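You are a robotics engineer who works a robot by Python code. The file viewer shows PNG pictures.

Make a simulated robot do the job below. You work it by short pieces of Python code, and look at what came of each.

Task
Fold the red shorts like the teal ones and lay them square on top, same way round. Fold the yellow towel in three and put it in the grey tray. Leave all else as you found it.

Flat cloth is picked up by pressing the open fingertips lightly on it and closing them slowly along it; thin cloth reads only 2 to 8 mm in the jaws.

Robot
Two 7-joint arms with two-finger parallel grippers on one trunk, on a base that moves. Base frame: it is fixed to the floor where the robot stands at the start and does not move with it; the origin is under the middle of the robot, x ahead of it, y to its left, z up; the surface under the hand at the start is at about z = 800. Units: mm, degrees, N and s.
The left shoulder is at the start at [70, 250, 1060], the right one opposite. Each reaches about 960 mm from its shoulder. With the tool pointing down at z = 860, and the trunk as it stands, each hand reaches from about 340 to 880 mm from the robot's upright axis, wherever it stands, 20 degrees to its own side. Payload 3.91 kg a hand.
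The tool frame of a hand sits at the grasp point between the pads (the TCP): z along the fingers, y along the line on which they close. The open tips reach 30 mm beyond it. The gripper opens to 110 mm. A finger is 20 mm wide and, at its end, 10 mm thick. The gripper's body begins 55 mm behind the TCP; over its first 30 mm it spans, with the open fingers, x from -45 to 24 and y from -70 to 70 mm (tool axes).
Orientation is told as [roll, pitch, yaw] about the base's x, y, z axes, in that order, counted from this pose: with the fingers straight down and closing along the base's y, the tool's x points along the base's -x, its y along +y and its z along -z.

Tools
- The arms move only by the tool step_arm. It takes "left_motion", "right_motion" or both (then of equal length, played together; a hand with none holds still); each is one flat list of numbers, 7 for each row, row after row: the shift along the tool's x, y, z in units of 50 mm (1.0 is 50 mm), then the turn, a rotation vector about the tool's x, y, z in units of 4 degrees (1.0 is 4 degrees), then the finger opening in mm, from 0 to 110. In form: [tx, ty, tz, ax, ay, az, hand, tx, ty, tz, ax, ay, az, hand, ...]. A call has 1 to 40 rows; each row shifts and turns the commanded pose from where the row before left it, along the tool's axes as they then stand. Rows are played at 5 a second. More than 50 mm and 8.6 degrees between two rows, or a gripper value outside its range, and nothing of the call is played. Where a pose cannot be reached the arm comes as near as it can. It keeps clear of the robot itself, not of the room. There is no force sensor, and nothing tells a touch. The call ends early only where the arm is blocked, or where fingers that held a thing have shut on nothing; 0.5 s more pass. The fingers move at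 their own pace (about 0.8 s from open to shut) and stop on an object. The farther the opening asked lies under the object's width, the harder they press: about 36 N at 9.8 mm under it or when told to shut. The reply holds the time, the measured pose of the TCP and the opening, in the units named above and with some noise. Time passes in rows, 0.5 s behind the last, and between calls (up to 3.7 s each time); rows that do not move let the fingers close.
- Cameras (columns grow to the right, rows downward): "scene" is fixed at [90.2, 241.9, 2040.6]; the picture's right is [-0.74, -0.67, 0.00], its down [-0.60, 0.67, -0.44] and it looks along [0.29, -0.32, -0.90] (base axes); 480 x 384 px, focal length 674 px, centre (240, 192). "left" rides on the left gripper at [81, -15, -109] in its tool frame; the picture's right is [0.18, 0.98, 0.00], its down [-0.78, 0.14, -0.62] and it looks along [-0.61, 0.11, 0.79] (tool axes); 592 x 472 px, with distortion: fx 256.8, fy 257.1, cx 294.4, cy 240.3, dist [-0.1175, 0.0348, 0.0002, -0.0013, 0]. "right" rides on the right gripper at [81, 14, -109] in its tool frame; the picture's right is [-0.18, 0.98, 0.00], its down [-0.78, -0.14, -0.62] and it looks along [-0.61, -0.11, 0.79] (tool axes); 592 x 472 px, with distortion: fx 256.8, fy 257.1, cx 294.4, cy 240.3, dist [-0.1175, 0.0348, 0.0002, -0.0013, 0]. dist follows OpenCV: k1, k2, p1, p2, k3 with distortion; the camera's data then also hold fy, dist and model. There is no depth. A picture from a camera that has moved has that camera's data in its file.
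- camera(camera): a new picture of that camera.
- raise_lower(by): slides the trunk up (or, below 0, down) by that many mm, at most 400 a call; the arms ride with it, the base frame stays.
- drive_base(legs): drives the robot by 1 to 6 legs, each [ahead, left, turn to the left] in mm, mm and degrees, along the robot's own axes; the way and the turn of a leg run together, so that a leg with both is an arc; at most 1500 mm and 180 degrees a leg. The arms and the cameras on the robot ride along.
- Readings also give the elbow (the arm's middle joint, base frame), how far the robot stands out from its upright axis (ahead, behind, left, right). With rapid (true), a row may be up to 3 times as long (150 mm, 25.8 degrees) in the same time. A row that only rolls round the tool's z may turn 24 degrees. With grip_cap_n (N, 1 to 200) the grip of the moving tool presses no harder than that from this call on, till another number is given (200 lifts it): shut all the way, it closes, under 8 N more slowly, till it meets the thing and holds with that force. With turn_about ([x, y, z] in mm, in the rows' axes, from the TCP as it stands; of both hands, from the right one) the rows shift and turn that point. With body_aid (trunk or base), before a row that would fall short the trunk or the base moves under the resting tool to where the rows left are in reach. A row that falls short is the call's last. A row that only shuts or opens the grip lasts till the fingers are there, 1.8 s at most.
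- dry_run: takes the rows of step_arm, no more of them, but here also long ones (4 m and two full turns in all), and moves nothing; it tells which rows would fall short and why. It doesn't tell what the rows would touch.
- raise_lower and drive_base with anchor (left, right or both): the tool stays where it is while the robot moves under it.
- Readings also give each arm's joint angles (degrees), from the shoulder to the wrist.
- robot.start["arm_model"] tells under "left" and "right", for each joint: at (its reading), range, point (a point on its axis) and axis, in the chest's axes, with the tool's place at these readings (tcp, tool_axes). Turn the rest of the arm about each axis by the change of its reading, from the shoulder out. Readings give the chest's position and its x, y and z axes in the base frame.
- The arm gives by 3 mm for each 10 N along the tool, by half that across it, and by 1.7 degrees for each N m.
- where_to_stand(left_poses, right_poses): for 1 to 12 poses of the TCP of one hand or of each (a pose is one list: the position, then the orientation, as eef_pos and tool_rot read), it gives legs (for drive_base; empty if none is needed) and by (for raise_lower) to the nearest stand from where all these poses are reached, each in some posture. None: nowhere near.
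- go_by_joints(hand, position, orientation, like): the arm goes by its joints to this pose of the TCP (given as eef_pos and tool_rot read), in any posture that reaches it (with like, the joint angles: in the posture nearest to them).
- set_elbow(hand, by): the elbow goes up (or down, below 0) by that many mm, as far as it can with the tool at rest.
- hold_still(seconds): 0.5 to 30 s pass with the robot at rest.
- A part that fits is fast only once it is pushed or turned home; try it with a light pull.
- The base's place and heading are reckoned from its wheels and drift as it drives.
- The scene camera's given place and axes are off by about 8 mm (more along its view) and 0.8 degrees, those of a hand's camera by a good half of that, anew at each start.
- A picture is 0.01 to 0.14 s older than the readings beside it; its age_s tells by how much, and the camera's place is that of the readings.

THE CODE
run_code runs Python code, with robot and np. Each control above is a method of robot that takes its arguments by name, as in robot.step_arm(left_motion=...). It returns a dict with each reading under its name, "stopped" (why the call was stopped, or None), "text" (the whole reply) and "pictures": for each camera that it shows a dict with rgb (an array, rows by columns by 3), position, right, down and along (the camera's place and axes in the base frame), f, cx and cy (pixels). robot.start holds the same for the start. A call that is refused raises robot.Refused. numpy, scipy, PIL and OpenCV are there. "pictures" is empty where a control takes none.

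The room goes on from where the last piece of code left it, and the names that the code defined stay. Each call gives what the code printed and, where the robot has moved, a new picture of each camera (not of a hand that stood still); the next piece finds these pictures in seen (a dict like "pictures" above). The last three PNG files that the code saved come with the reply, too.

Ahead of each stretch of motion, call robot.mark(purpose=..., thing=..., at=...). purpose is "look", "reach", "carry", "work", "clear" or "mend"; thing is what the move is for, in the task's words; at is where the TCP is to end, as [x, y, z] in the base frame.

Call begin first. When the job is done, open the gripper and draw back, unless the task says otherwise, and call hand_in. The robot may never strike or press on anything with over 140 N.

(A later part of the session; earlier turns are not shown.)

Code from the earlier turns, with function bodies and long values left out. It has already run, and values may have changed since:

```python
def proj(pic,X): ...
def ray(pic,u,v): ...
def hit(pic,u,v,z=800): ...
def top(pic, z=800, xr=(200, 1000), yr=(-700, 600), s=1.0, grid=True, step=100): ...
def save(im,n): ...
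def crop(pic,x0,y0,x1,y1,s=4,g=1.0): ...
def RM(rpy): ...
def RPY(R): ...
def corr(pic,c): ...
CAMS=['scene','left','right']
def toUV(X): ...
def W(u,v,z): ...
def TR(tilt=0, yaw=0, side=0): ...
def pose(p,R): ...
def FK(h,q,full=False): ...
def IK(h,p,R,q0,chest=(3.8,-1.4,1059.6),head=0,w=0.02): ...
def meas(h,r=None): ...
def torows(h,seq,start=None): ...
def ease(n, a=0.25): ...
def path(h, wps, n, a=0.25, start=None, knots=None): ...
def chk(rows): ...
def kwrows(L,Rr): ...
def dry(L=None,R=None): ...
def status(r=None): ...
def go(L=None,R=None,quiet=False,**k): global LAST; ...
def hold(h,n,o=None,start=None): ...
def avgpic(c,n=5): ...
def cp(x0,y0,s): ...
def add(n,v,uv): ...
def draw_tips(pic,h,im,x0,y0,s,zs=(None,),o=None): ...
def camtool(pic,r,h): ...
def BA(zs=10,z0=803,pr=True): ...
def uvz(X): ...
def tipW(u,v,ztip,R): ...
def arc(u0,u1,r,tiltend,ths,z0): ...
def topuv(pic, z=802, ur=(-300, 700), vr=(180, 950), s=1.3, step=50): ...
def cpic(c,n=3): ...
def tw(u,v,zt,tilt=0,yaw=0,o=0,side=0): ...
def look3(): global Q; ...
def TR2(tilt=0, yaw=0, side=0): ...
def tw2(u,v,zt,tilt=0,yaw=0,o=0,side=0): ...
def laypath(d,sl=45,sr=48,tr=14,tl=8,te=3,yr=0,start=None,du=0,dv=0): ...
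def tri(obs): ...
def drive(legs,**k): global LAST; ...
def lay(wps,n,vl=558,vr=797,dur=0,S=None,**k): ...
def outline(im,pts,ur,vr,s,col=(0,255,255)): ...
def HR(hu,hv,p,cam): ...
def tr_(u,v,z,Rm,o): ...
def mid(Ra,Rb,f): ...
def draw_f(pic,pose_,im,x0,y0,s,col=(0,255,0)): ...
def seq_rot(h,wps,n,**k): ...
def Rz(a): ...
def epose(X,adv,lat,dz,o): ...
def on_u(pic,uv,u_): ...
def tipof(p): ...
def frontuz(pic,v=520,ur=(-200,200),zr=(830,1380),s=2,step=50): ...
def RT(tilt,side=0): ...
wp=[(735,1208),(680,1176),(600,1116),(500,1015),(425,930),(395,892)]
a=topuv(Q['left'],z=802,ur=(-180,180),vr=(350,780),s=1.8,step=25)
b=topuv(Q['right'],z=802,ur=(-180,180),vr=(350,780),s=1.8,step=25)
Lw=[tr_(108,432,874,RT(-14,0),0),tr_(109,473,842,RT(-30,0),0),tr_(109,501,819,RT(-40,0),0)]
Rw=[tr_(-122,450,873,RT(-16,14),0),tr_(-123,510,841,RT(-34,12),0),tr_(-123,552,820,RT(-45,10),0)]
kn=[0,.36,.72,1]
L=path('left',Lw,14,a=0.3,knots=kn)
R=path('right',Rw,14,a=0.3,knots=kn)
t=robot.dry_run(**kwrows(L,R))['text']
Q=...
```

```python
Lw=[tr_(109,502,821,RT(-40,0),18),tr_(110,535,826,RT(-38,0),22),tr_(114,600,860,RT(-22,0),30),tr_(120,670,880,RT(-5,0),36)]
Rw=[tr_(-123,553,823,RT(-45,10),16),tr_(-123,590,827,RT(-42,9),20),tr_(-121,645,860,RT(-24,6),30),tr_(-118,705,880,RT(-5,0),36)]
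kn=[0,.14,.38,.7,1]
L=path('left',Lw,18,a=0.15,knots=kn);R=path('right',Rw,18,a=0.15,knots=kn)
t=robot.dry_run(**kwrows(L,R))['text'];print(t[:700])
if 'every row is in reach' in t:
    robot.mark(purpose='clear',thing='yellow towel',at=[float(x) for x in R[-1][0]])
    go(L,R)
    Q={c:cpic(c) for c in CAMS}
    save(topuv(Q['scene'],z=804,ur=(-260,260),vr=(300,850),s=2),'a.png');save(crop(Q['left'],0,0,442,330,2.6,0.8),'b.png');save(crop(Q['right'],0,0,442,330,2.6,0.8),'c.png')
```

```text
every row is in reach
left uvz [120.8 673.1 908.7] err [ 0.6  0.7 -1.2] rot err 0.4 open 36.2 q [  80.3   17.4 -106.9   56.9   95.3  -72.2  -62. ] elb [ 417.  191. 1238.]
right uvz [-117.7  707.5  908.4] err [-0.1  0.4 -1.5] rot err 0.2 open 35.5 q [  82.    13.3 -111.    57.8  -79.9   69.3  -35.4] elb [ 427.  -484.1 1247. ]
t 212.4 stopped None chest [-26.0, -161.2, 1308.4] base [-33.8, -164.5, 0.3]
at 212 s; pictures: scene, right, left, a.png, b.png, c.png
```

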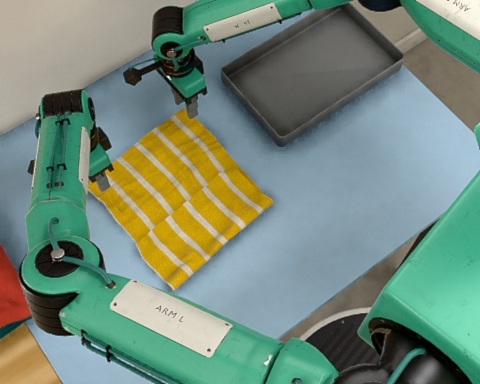

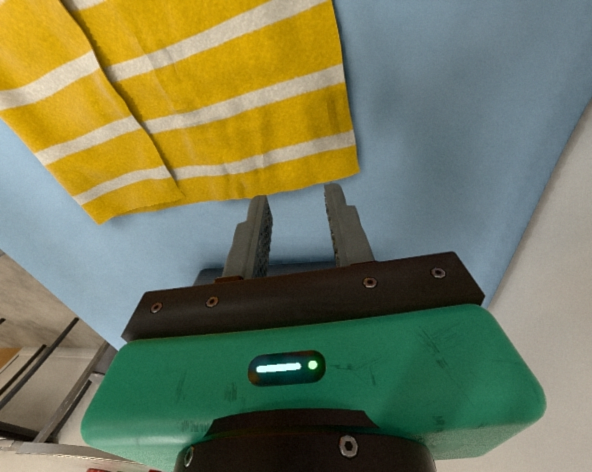

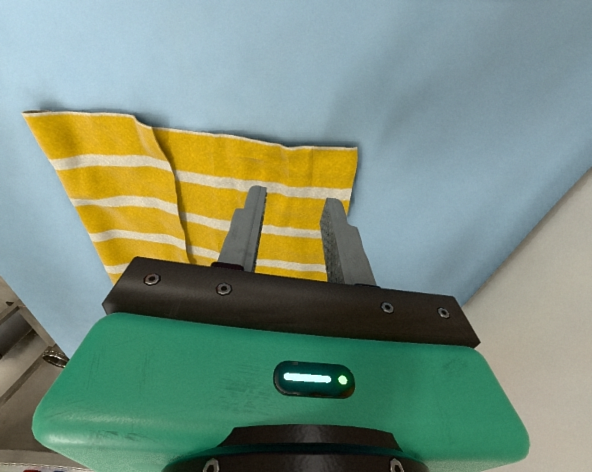

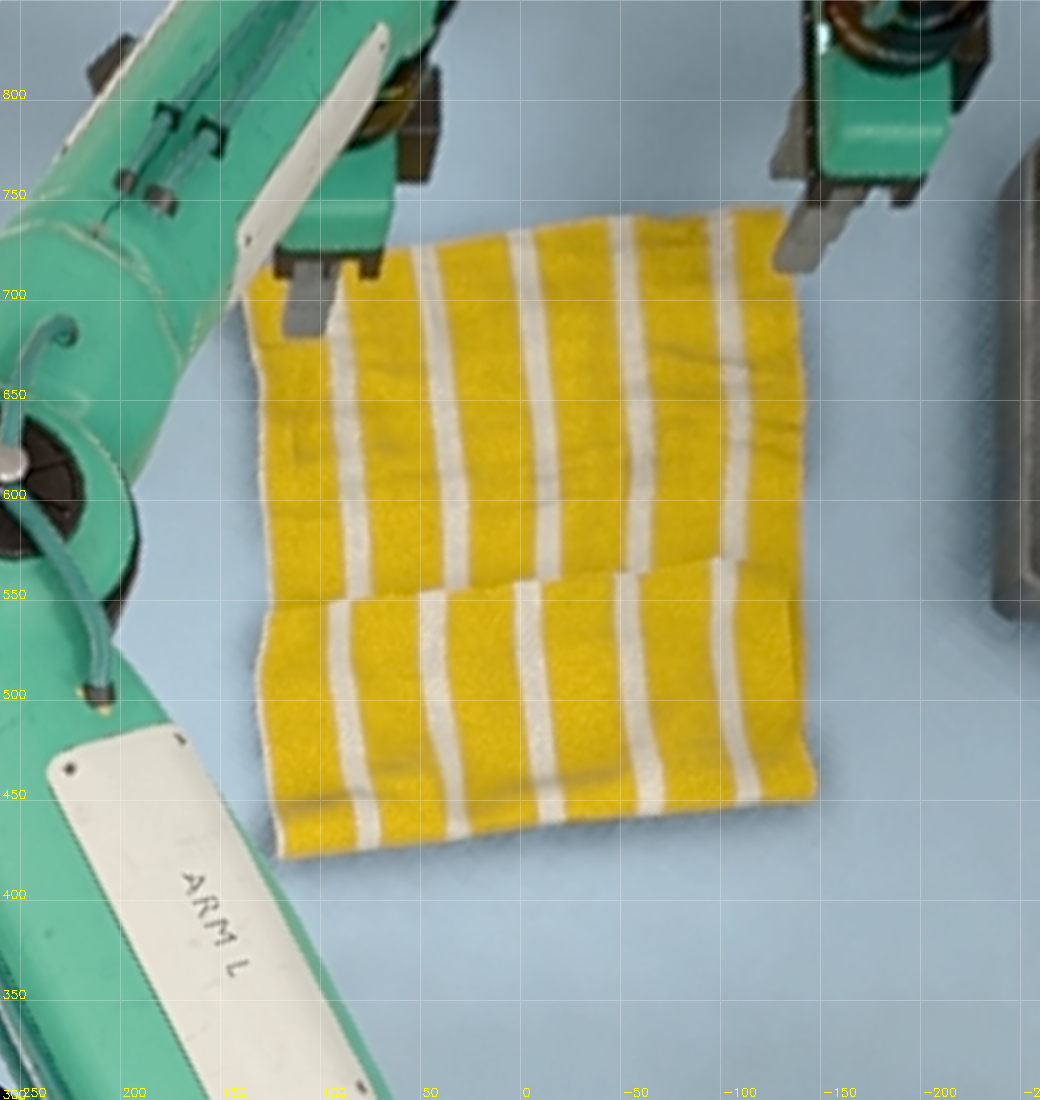

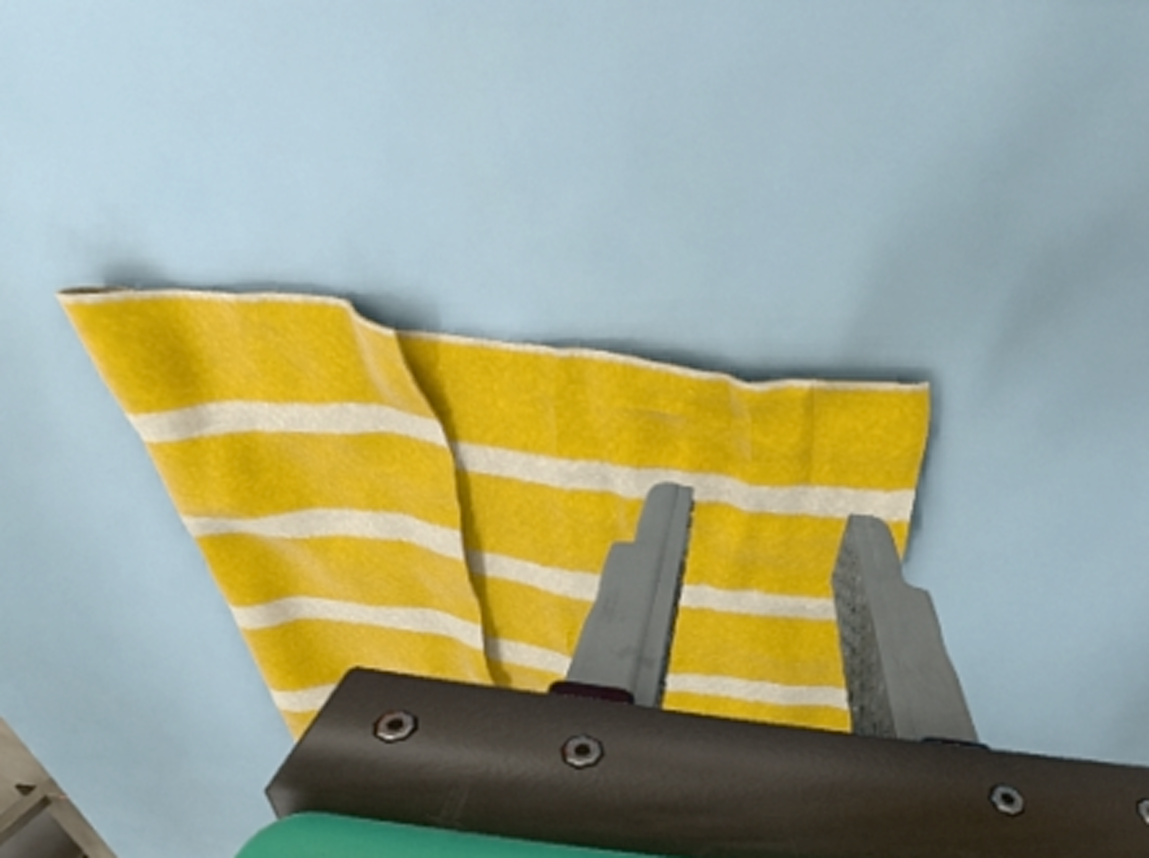

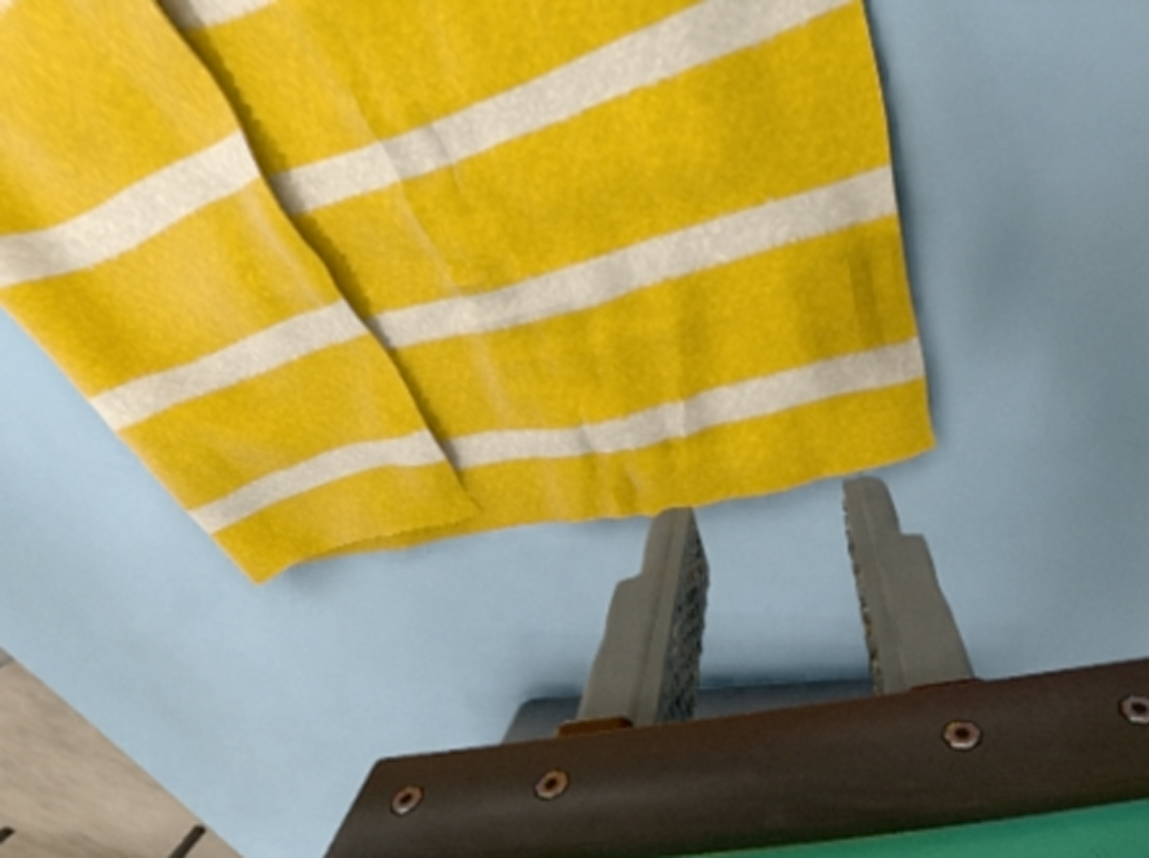

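```python
a=topuv(Q['left'],z=803,ur=(0,180),vr=(390,780),s=2.6,step=20);b=topuv(Q['right'],z=803,ur=(-180,0),vr=(390,780),s=2.6,step=20)
save(np.hstack([a,b]),'a.png')
B=cp(0,0,2.6)
for nm,c,xy in [('L far','left',(929,383)),('L far s1','left',(914,491)),('L fold','left',(58,294)),('R far','right',(935,446)),('R far s5','right',(918,338)),('R fold','right',(258,583))]:
    print(nm,[uvz(hit(Q[c],*B(*xy),z)) for z in (801,805,810)])
```

```text
L far [array([144.7, 713.6, 801. ]), array([145.8, 712.7, 805. ]), array([147.1, 711.7, 810. ])]
L far s1 [array([106.7, 720.2, 801. ]), array([108.4, 719.3, 805. ]), array([110.6, 718.1, 810. ])]
L fold [array([119.4, 408.6, 801. ]), array([120.9, 413.3, 805. ]), array([122.8, 419.2, 810. ])]
R far [array([-137. ,  752.6,  801. ]), array([-135.1,  752.2,  805. ]), array([-132.7,  751.7,  810. ])]
R far s5 [array([-99.3, 748.7, 801. ]), array([-98.1, 748.4, 805. ]), array([-96.6, 748. , 810. ])]
R fold [array([-158.1,  443.9,  801. ]), array([-155.8,  449.2,  805. ]), array([-153. ,  455.7,  810. ])]
at 212 s; pictures: a.png
```

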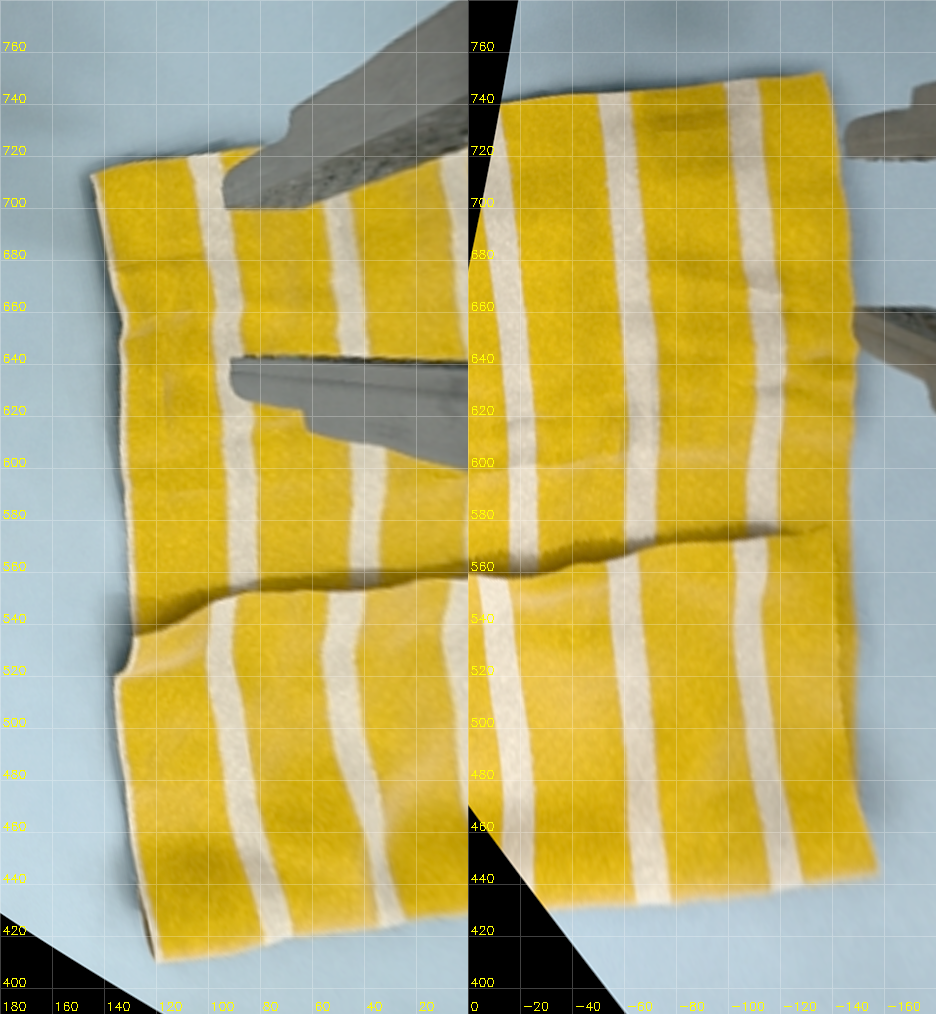

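```python
def RK(tilt,side=0,k=7): return Rz(k)@RT(tilt,side)
print(uvz(RK(0)[:,1]))
Lw=[tr_(125,691,835,RK(-1),34),tr_(126,694,808,RK(0),34),tr_(126,694,797.5,RK(0),34)]
Rw=[tr_(-121,725,835,RK(-1),34),tr_(-122,728.5,808,RK(0),34),tr_(-122,728.5,797.5,RK(0),34)]
kn=[0,.45,.8,1]
L=path('left',Lw,10,a=0.3,knots=kn);R=path('right',Rw,10,a=0.3,knots=kn)
t=robot.dry_run(**kwrows(L,R))['text'];print(t[:700])
if 'every row is in reach' in t:
    robot.mark(purpose='reach',thing='yellow towel',at=[float(x) for x in R[-1][0]])
    go(L,R)
    Q={c:cpic(c) for c in ('left','right')}
    save(np.hstack([crop(Q['left'],200,100,400,280,3,0.8),crop(Q['right'],200,100,400,280,3,0.8)]),'b.png')
```

```text
[0.1 1.  0. ]
every row is in reach
left uvz [126.1 694.  829. ] err [0.1 0.1 1.5] rot err 0.4 open 33.3 q [  72.7   11.7 -107.3   43.    93.2  -63.1  -60.9] elb [ 412.9  151.9 1185. ]
right uvz [-121.6  729.3  833.4] err [0.8 0.3 5.9] rot err 0.4 open 35.3 q [  74.8    8.5 -112.3   45.8  -84.3   62.2  -46.4] elb [ 420.  -451.2 1197. ]
t 215.1 stopped None chest [-29.0, -161.5, 1308.3] base [-33.8, -164.5, 0.3]
at 215 s; pictures: scene, right, left, b.png
```

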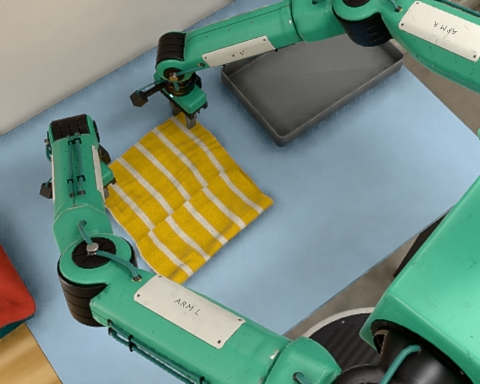

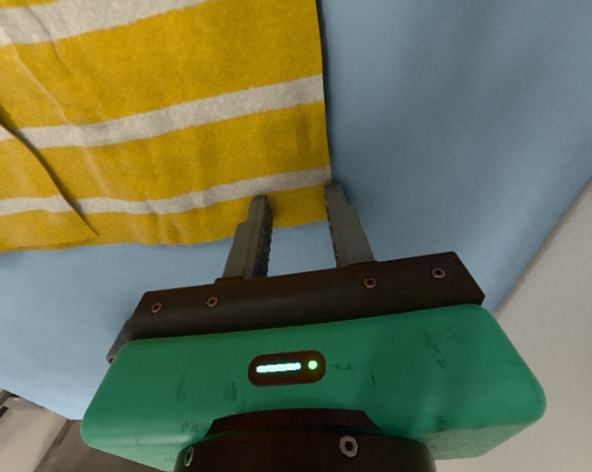

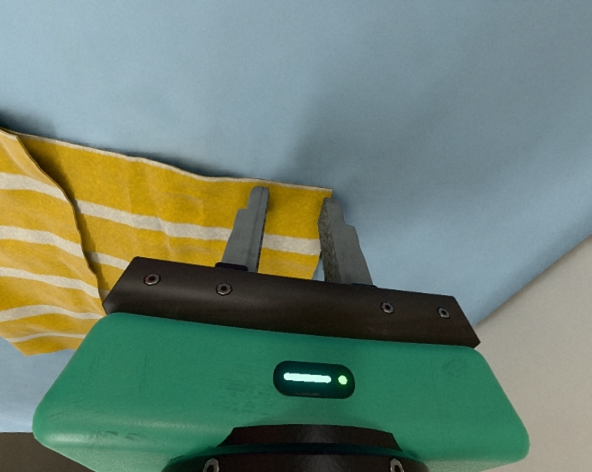

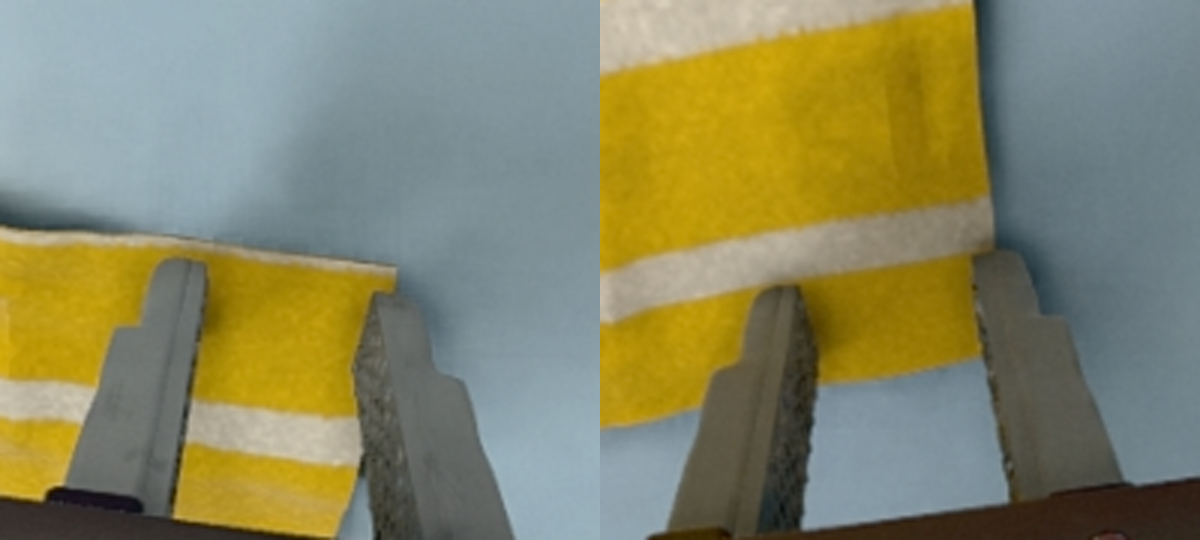

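```python
L=path('left',[tr_(126,694,796.7,RK(0),31),tr_(126,694,796.7,RK(0),0)],10,a=0.02,knots=[0,0.1,1])
R=path('right',[tr_(-122,728.5,800.5,RK(0),31),tr_(-122,728.5,800.5,RK(0),0)],10,a=0.02,knots=[0,0.1,1])
L+=hold('left',1,0,start=L[-1]);R+=hold('right',1,0,start=R[-1])
r=go(L,R)
Q={c:cpic(c) for c in ('left','right')}
save(np.hstack([crop(Q['left'],200,100,400,280,3,0.8),crop(Q['right'],200,100,400,280,3,0.8)]),'b.png')
```

```text
left uvz [125.7 694.9 829.1] err [ 0.9 -0.5  2.4] rot err 0.7 open 1.7 q [  72.6   11.9 -106.9   43.1   93.2  -63.1  -61.1] elb [ 412.   153.2 1185.2]
right uvz [-121.1  728.   833.5] err [-0.3  1.   3. ] rot err 0.2 open 2.1 q [  75.     9.  -112.2   46.8  -84.5   61.7  -46.2] elb [ 420.1 -455.  1198.1]
t 219.3 stopped None chest [-28.1, -161.5, 1308.0] base [-33.8, -164.5, 0.3]
at 219 s; pictures: scene, right, left, b.png
```

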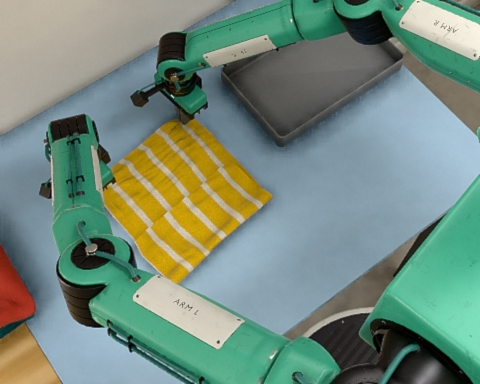

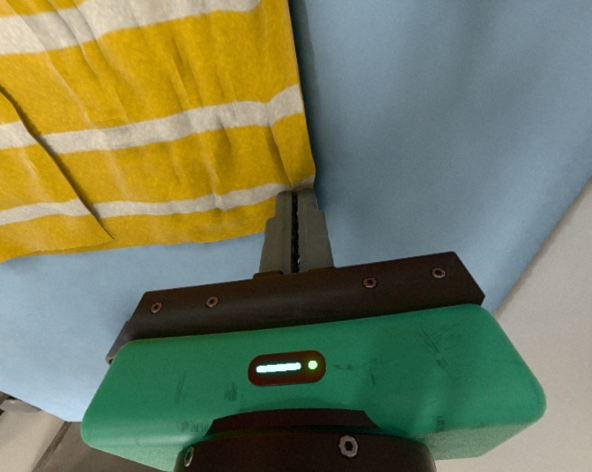

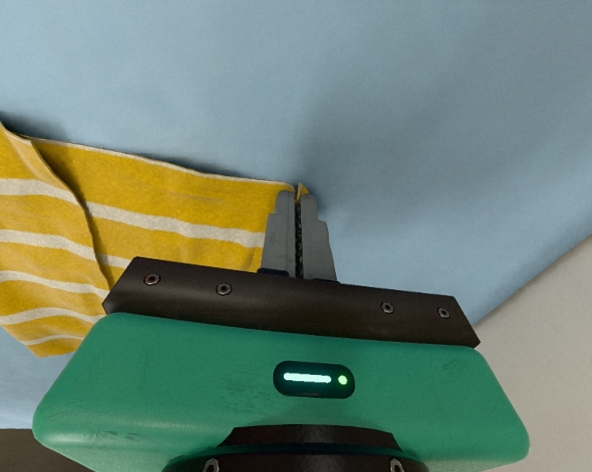

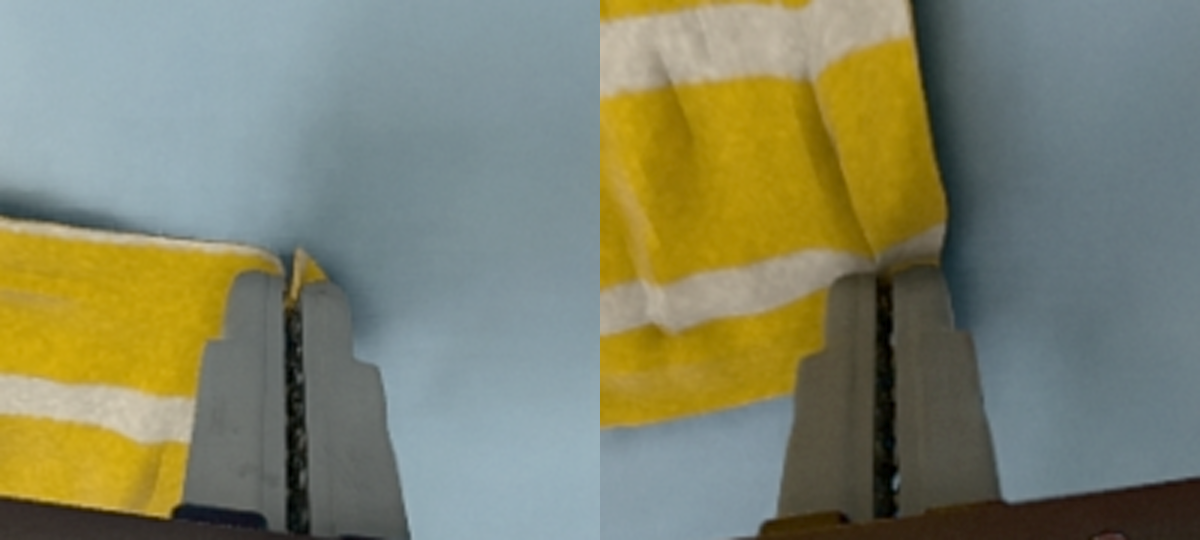

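```python
Q={c:cpic(c,5) for c in CAMS}
save(topuv(Q['scene'],z=804,ur=(-260,260),vr=(300,850),s=2),'a.png')
save(np.hstack([crop(Q['left'],255,160,345,250,7,0.6),crop(Q['right'],255,160,345,250,7,0.6)]),'b.png')
a=topuv(Q['left'],z=803,ur=(0,180),vr=(390,780),s=2.6,step=20);b=topuv(Q['right'],z=803,ur=(-180,0),vr=(390,780),s=2.6,step=20)
save(np.hstack([a,b]),'c.png')
```

```text
at 219 s; pictures: a.png, b.png, c.png
```

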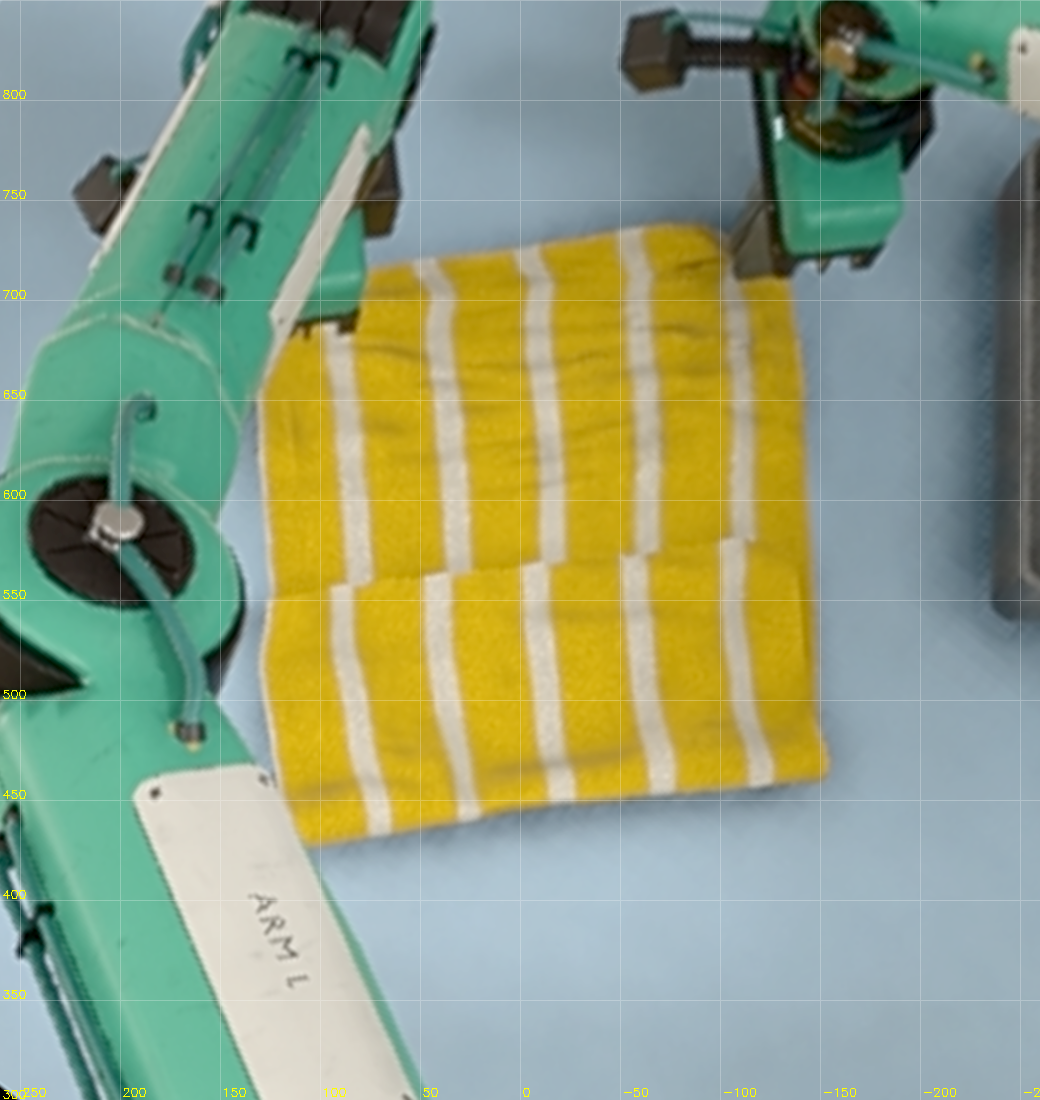

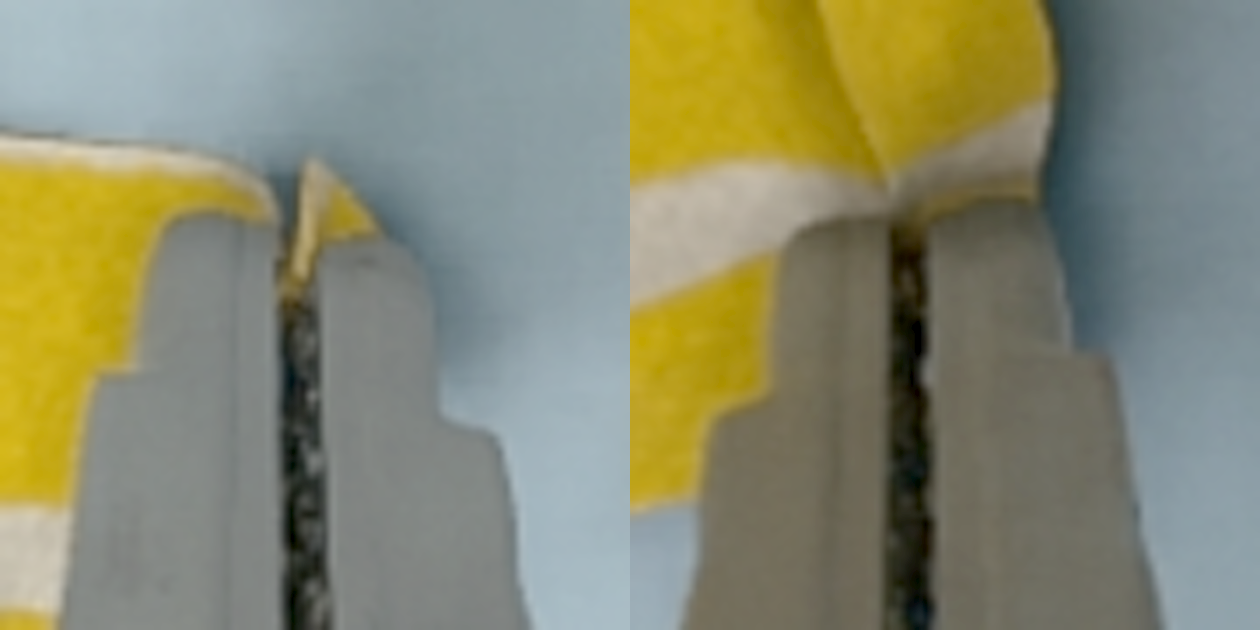

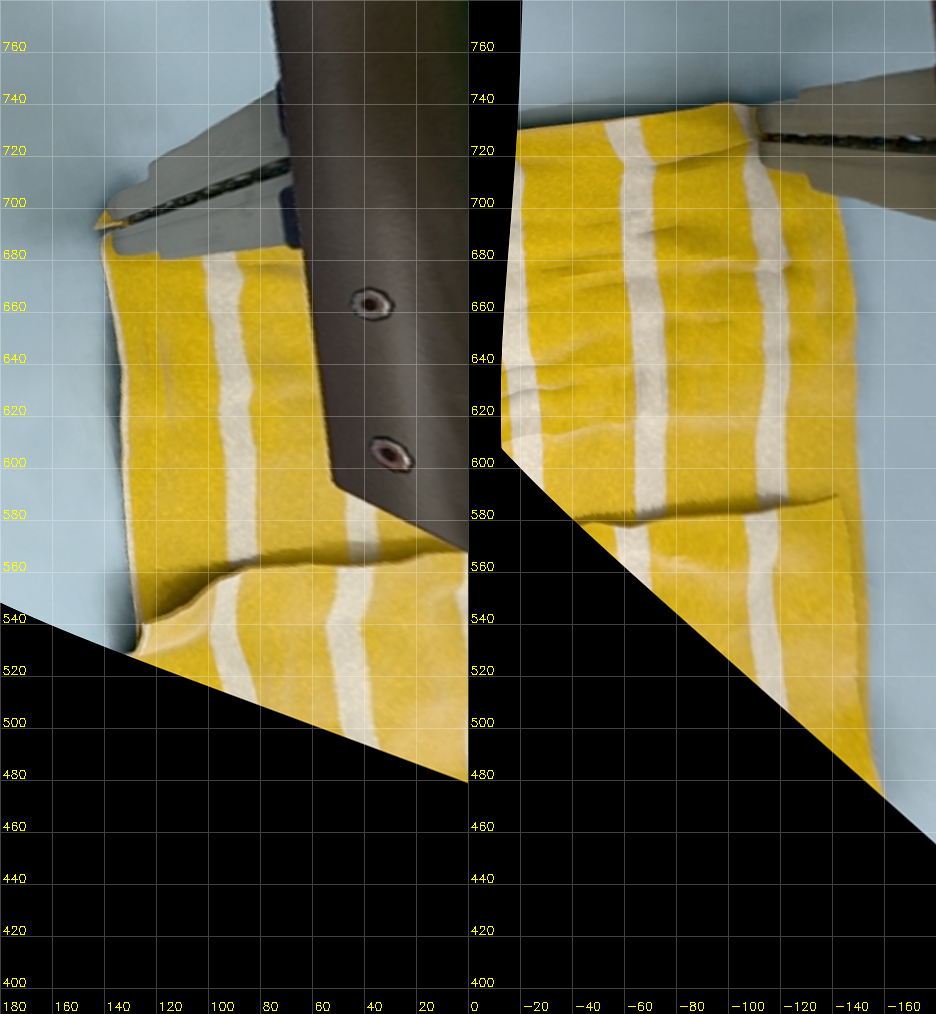

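```python
prof=[(0.12,826,3),(0.30,864,10),(0.48,886,18),(0.72,870,29),(0.90,844,37),(1.0,828,40)]
def seg(a,b): return [tr_(a[0]+(b[0]-a[0])*f,a[1]+(b[1]-a[1])*f,z,RK(t),0) for f,z,t in prof]
Lw=seg((126,694),(102,458));Rw=seg((-122,728.5),(-142,495))
L=path('left',Lw,22,a=0.2);R=path('right',Rw,22,a=0.2)
t=robot.dry_run(**kwrows(L,R))['text'];print(t[:700])
if 'every row is in reach' in t:
    robot.mark(purpose='work',thing='yellow towel',at=[float(x) for x in R[-1][0]])
    go(L,R)
    Q={c:cpic(c) for c in CAMS}
    save(topuv(Q['scene'],z=810,ur=(-260,260),vr=(300,850),s=2),'a.png');save(crop(Q['left'],100,0,542,330,2.6,0.8),'b.png');save(crop(Q['right'],100,0,542,330,2.6,0.8),'c.png')
```

```text
every row is in reach
left uvz [ 99.4 438.7 849.4] err [-0.2 -0.2 -1.6] rot err 0.3 open 1.7 q [  68.    41.3 -120.9  118.2    5.   -67.5   17.9] elb [ 321.  341. 1183.]
right uvz [-143.2  475.1  849.4] err [-0.6  1.3 -1.6] rot err 0.2 open 1.9 q [  76.6   17.1 -130.8  113.6 -160.5   79.9   40. ] elb [ 410.7 -514.2 1207.1]
t 224.2 stopped None chest [-28.0, -160.7, 1309.0] base [-33.8, -164.5, 0.3]
at 224 s; pictures: scene, right, left, a.png, b.png, c.png
```

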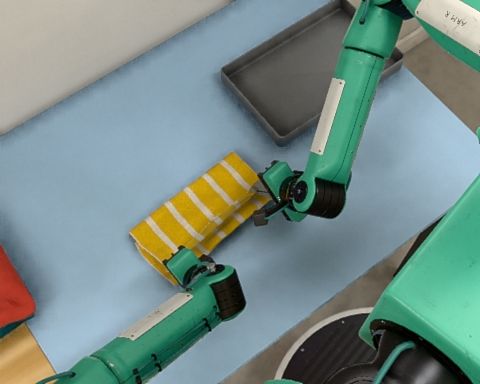

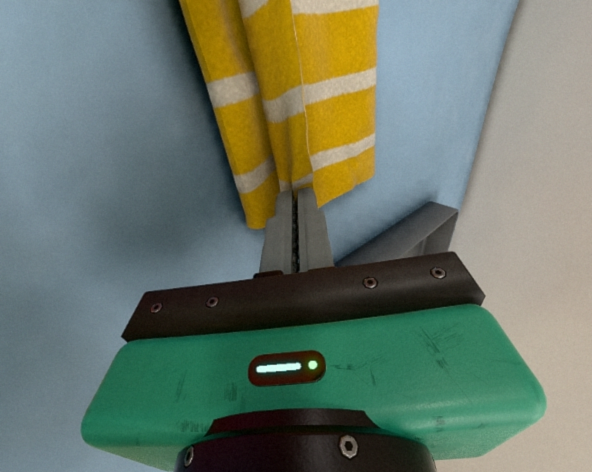

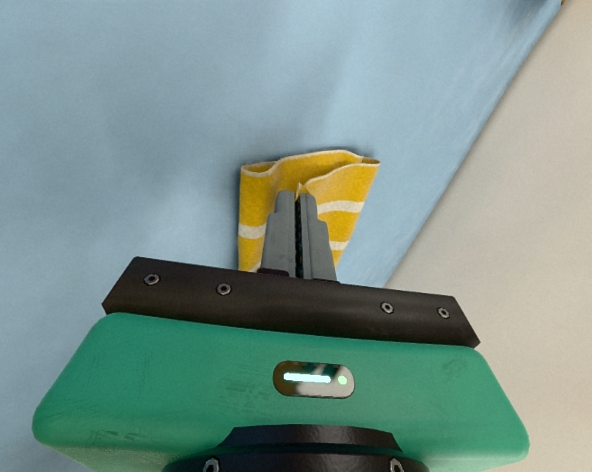

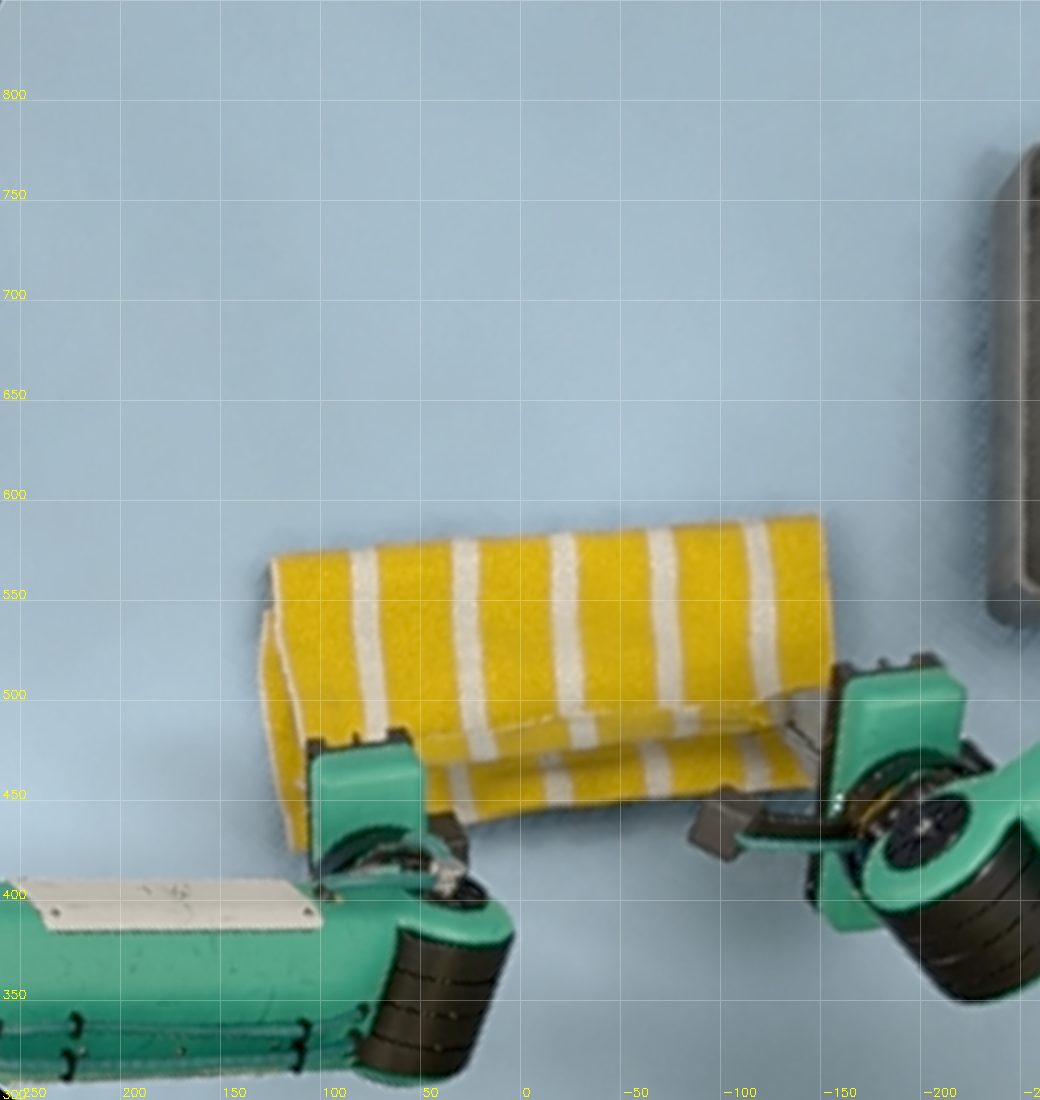

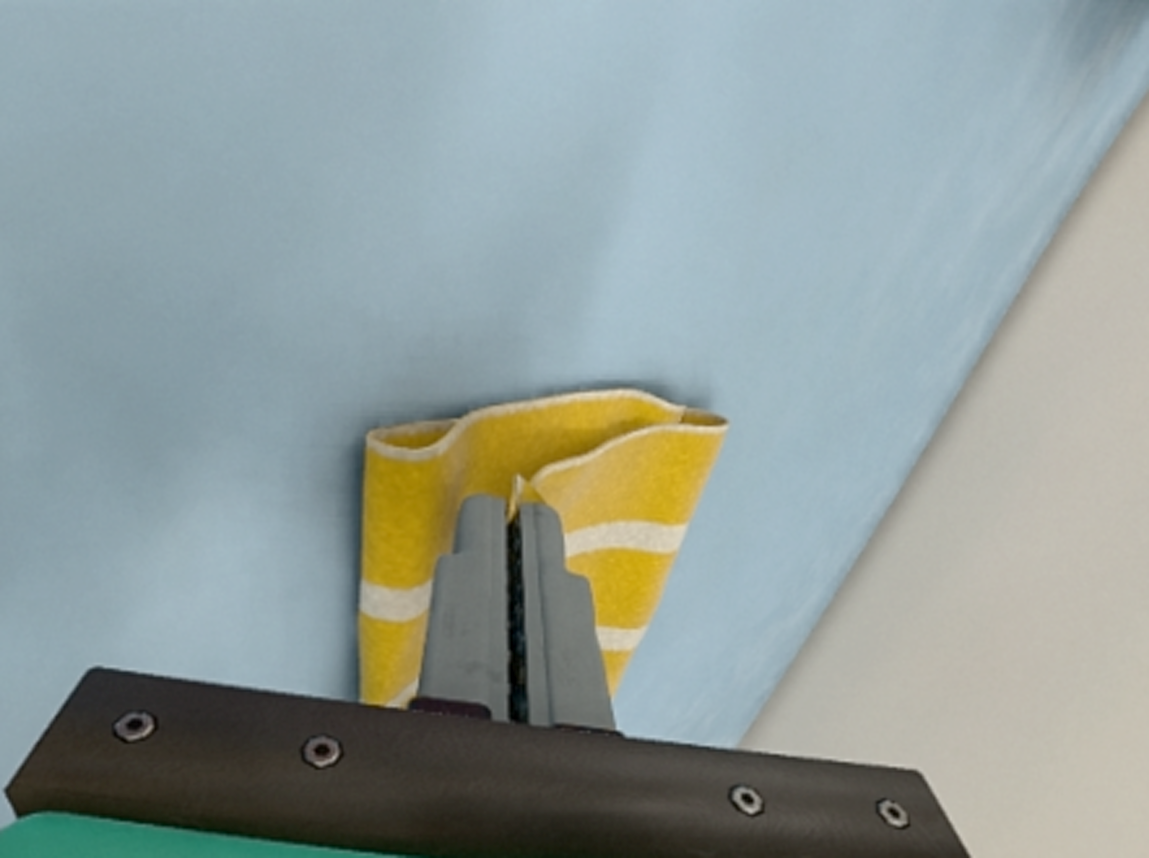

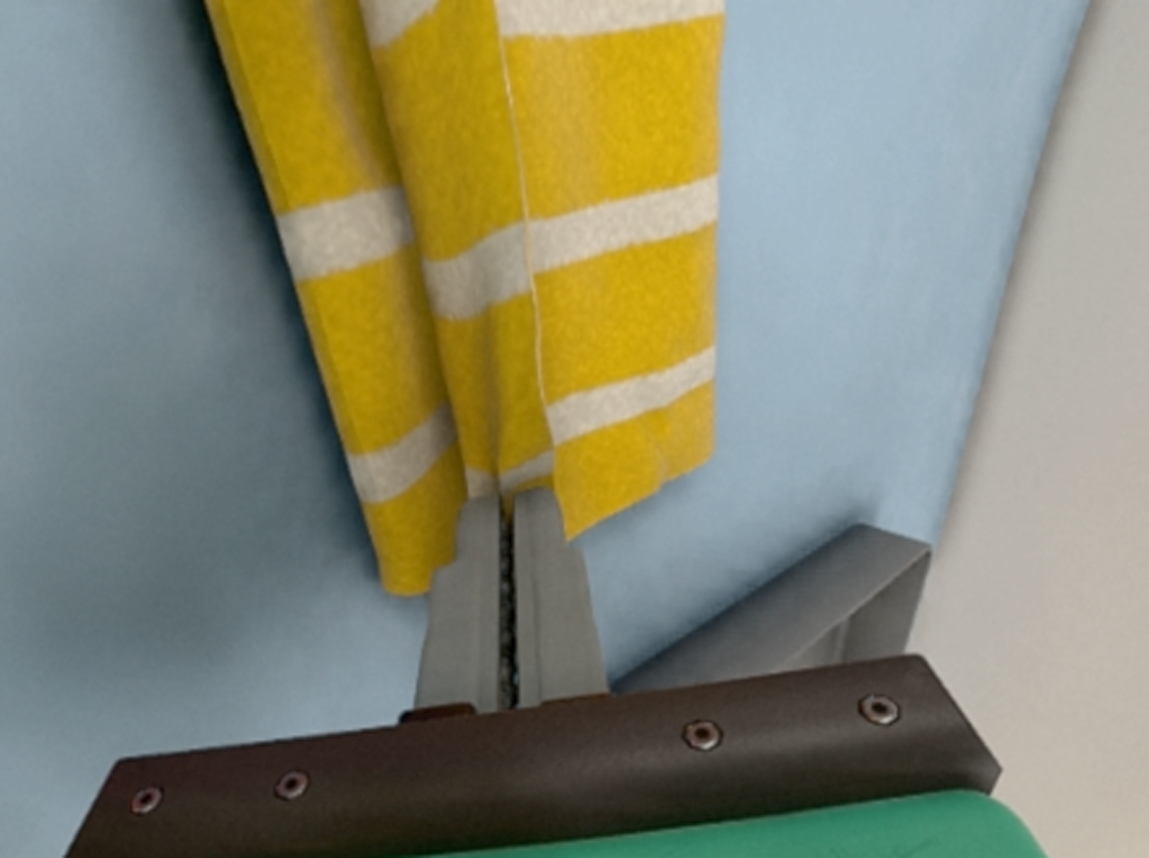

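```python
Lw=[tr_(102,447,825,RK(42),0),tr_(102,446,827,RK(42),16),tr_(101,416,833,RK(40),20),tr_(99,412,858,RK(20),40),tr_(98,436,878,RK(0),56)]
Rw=[tr_(-142,494,826,RK(42),0),tr_(-142,493,828,RK(42),16),tr_(-144,456,834,RK(40),20),tr_(-142,450,858,RK(20),40),tr_(-138,470,878,RK(0),56)]
kn=[0,.13,.27,.48,.74,1]
L=path('left',Lw,20,a=0.12,knots=kn);R=path('right',Rw,20,a=0.12,knots=kn)
t=robot.dry_run(**kwrows(L,R))['text'];print(t[:700])
if 'every row is in reach' in t:
    robot.mark(purpose='clear',thing='yellow towel',at=[float(x) for x in R[-1][0]])
    go(L,R)
    Q={c:cpic(c) for c in CAMS}
    save(topuv(Q['scene'],z=810,ur=(-260,260),vr=(300,700),s=2),'a.png');save(crop(Q['left'],100,0,542,330,2.6,0.8),'b.png');save(crop(Q['right'],100,0,542,330,2.6,0.8),'c.png')
```

```text
every row is in reach
left uvz [ 98.8 436.2 907.2] err [ 0.3  0.7 -0.8] rot err 0.4 open 56.3 q [  84.7   39.3 -117.6  112.2   72.7  -63.   -16. ] elb [ 355.1  329.  1271.1]
right uvz [-137.8  469.4  907.1] err [-0.5  0.3 -0.9] rot err 0.1 open 55.8 q [  86.5   23.1 -119.6  109.  -104.7   62.2    4.9] elb [ 412.1 -551.8 1277. ]
t 228.8 stopped None chest [-27.5, -161.1, 1309.0] base [-33.8, -164.5, 0.3]
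at 229 s; pictures: scene, right, left, a.png, b.png, c.png
```

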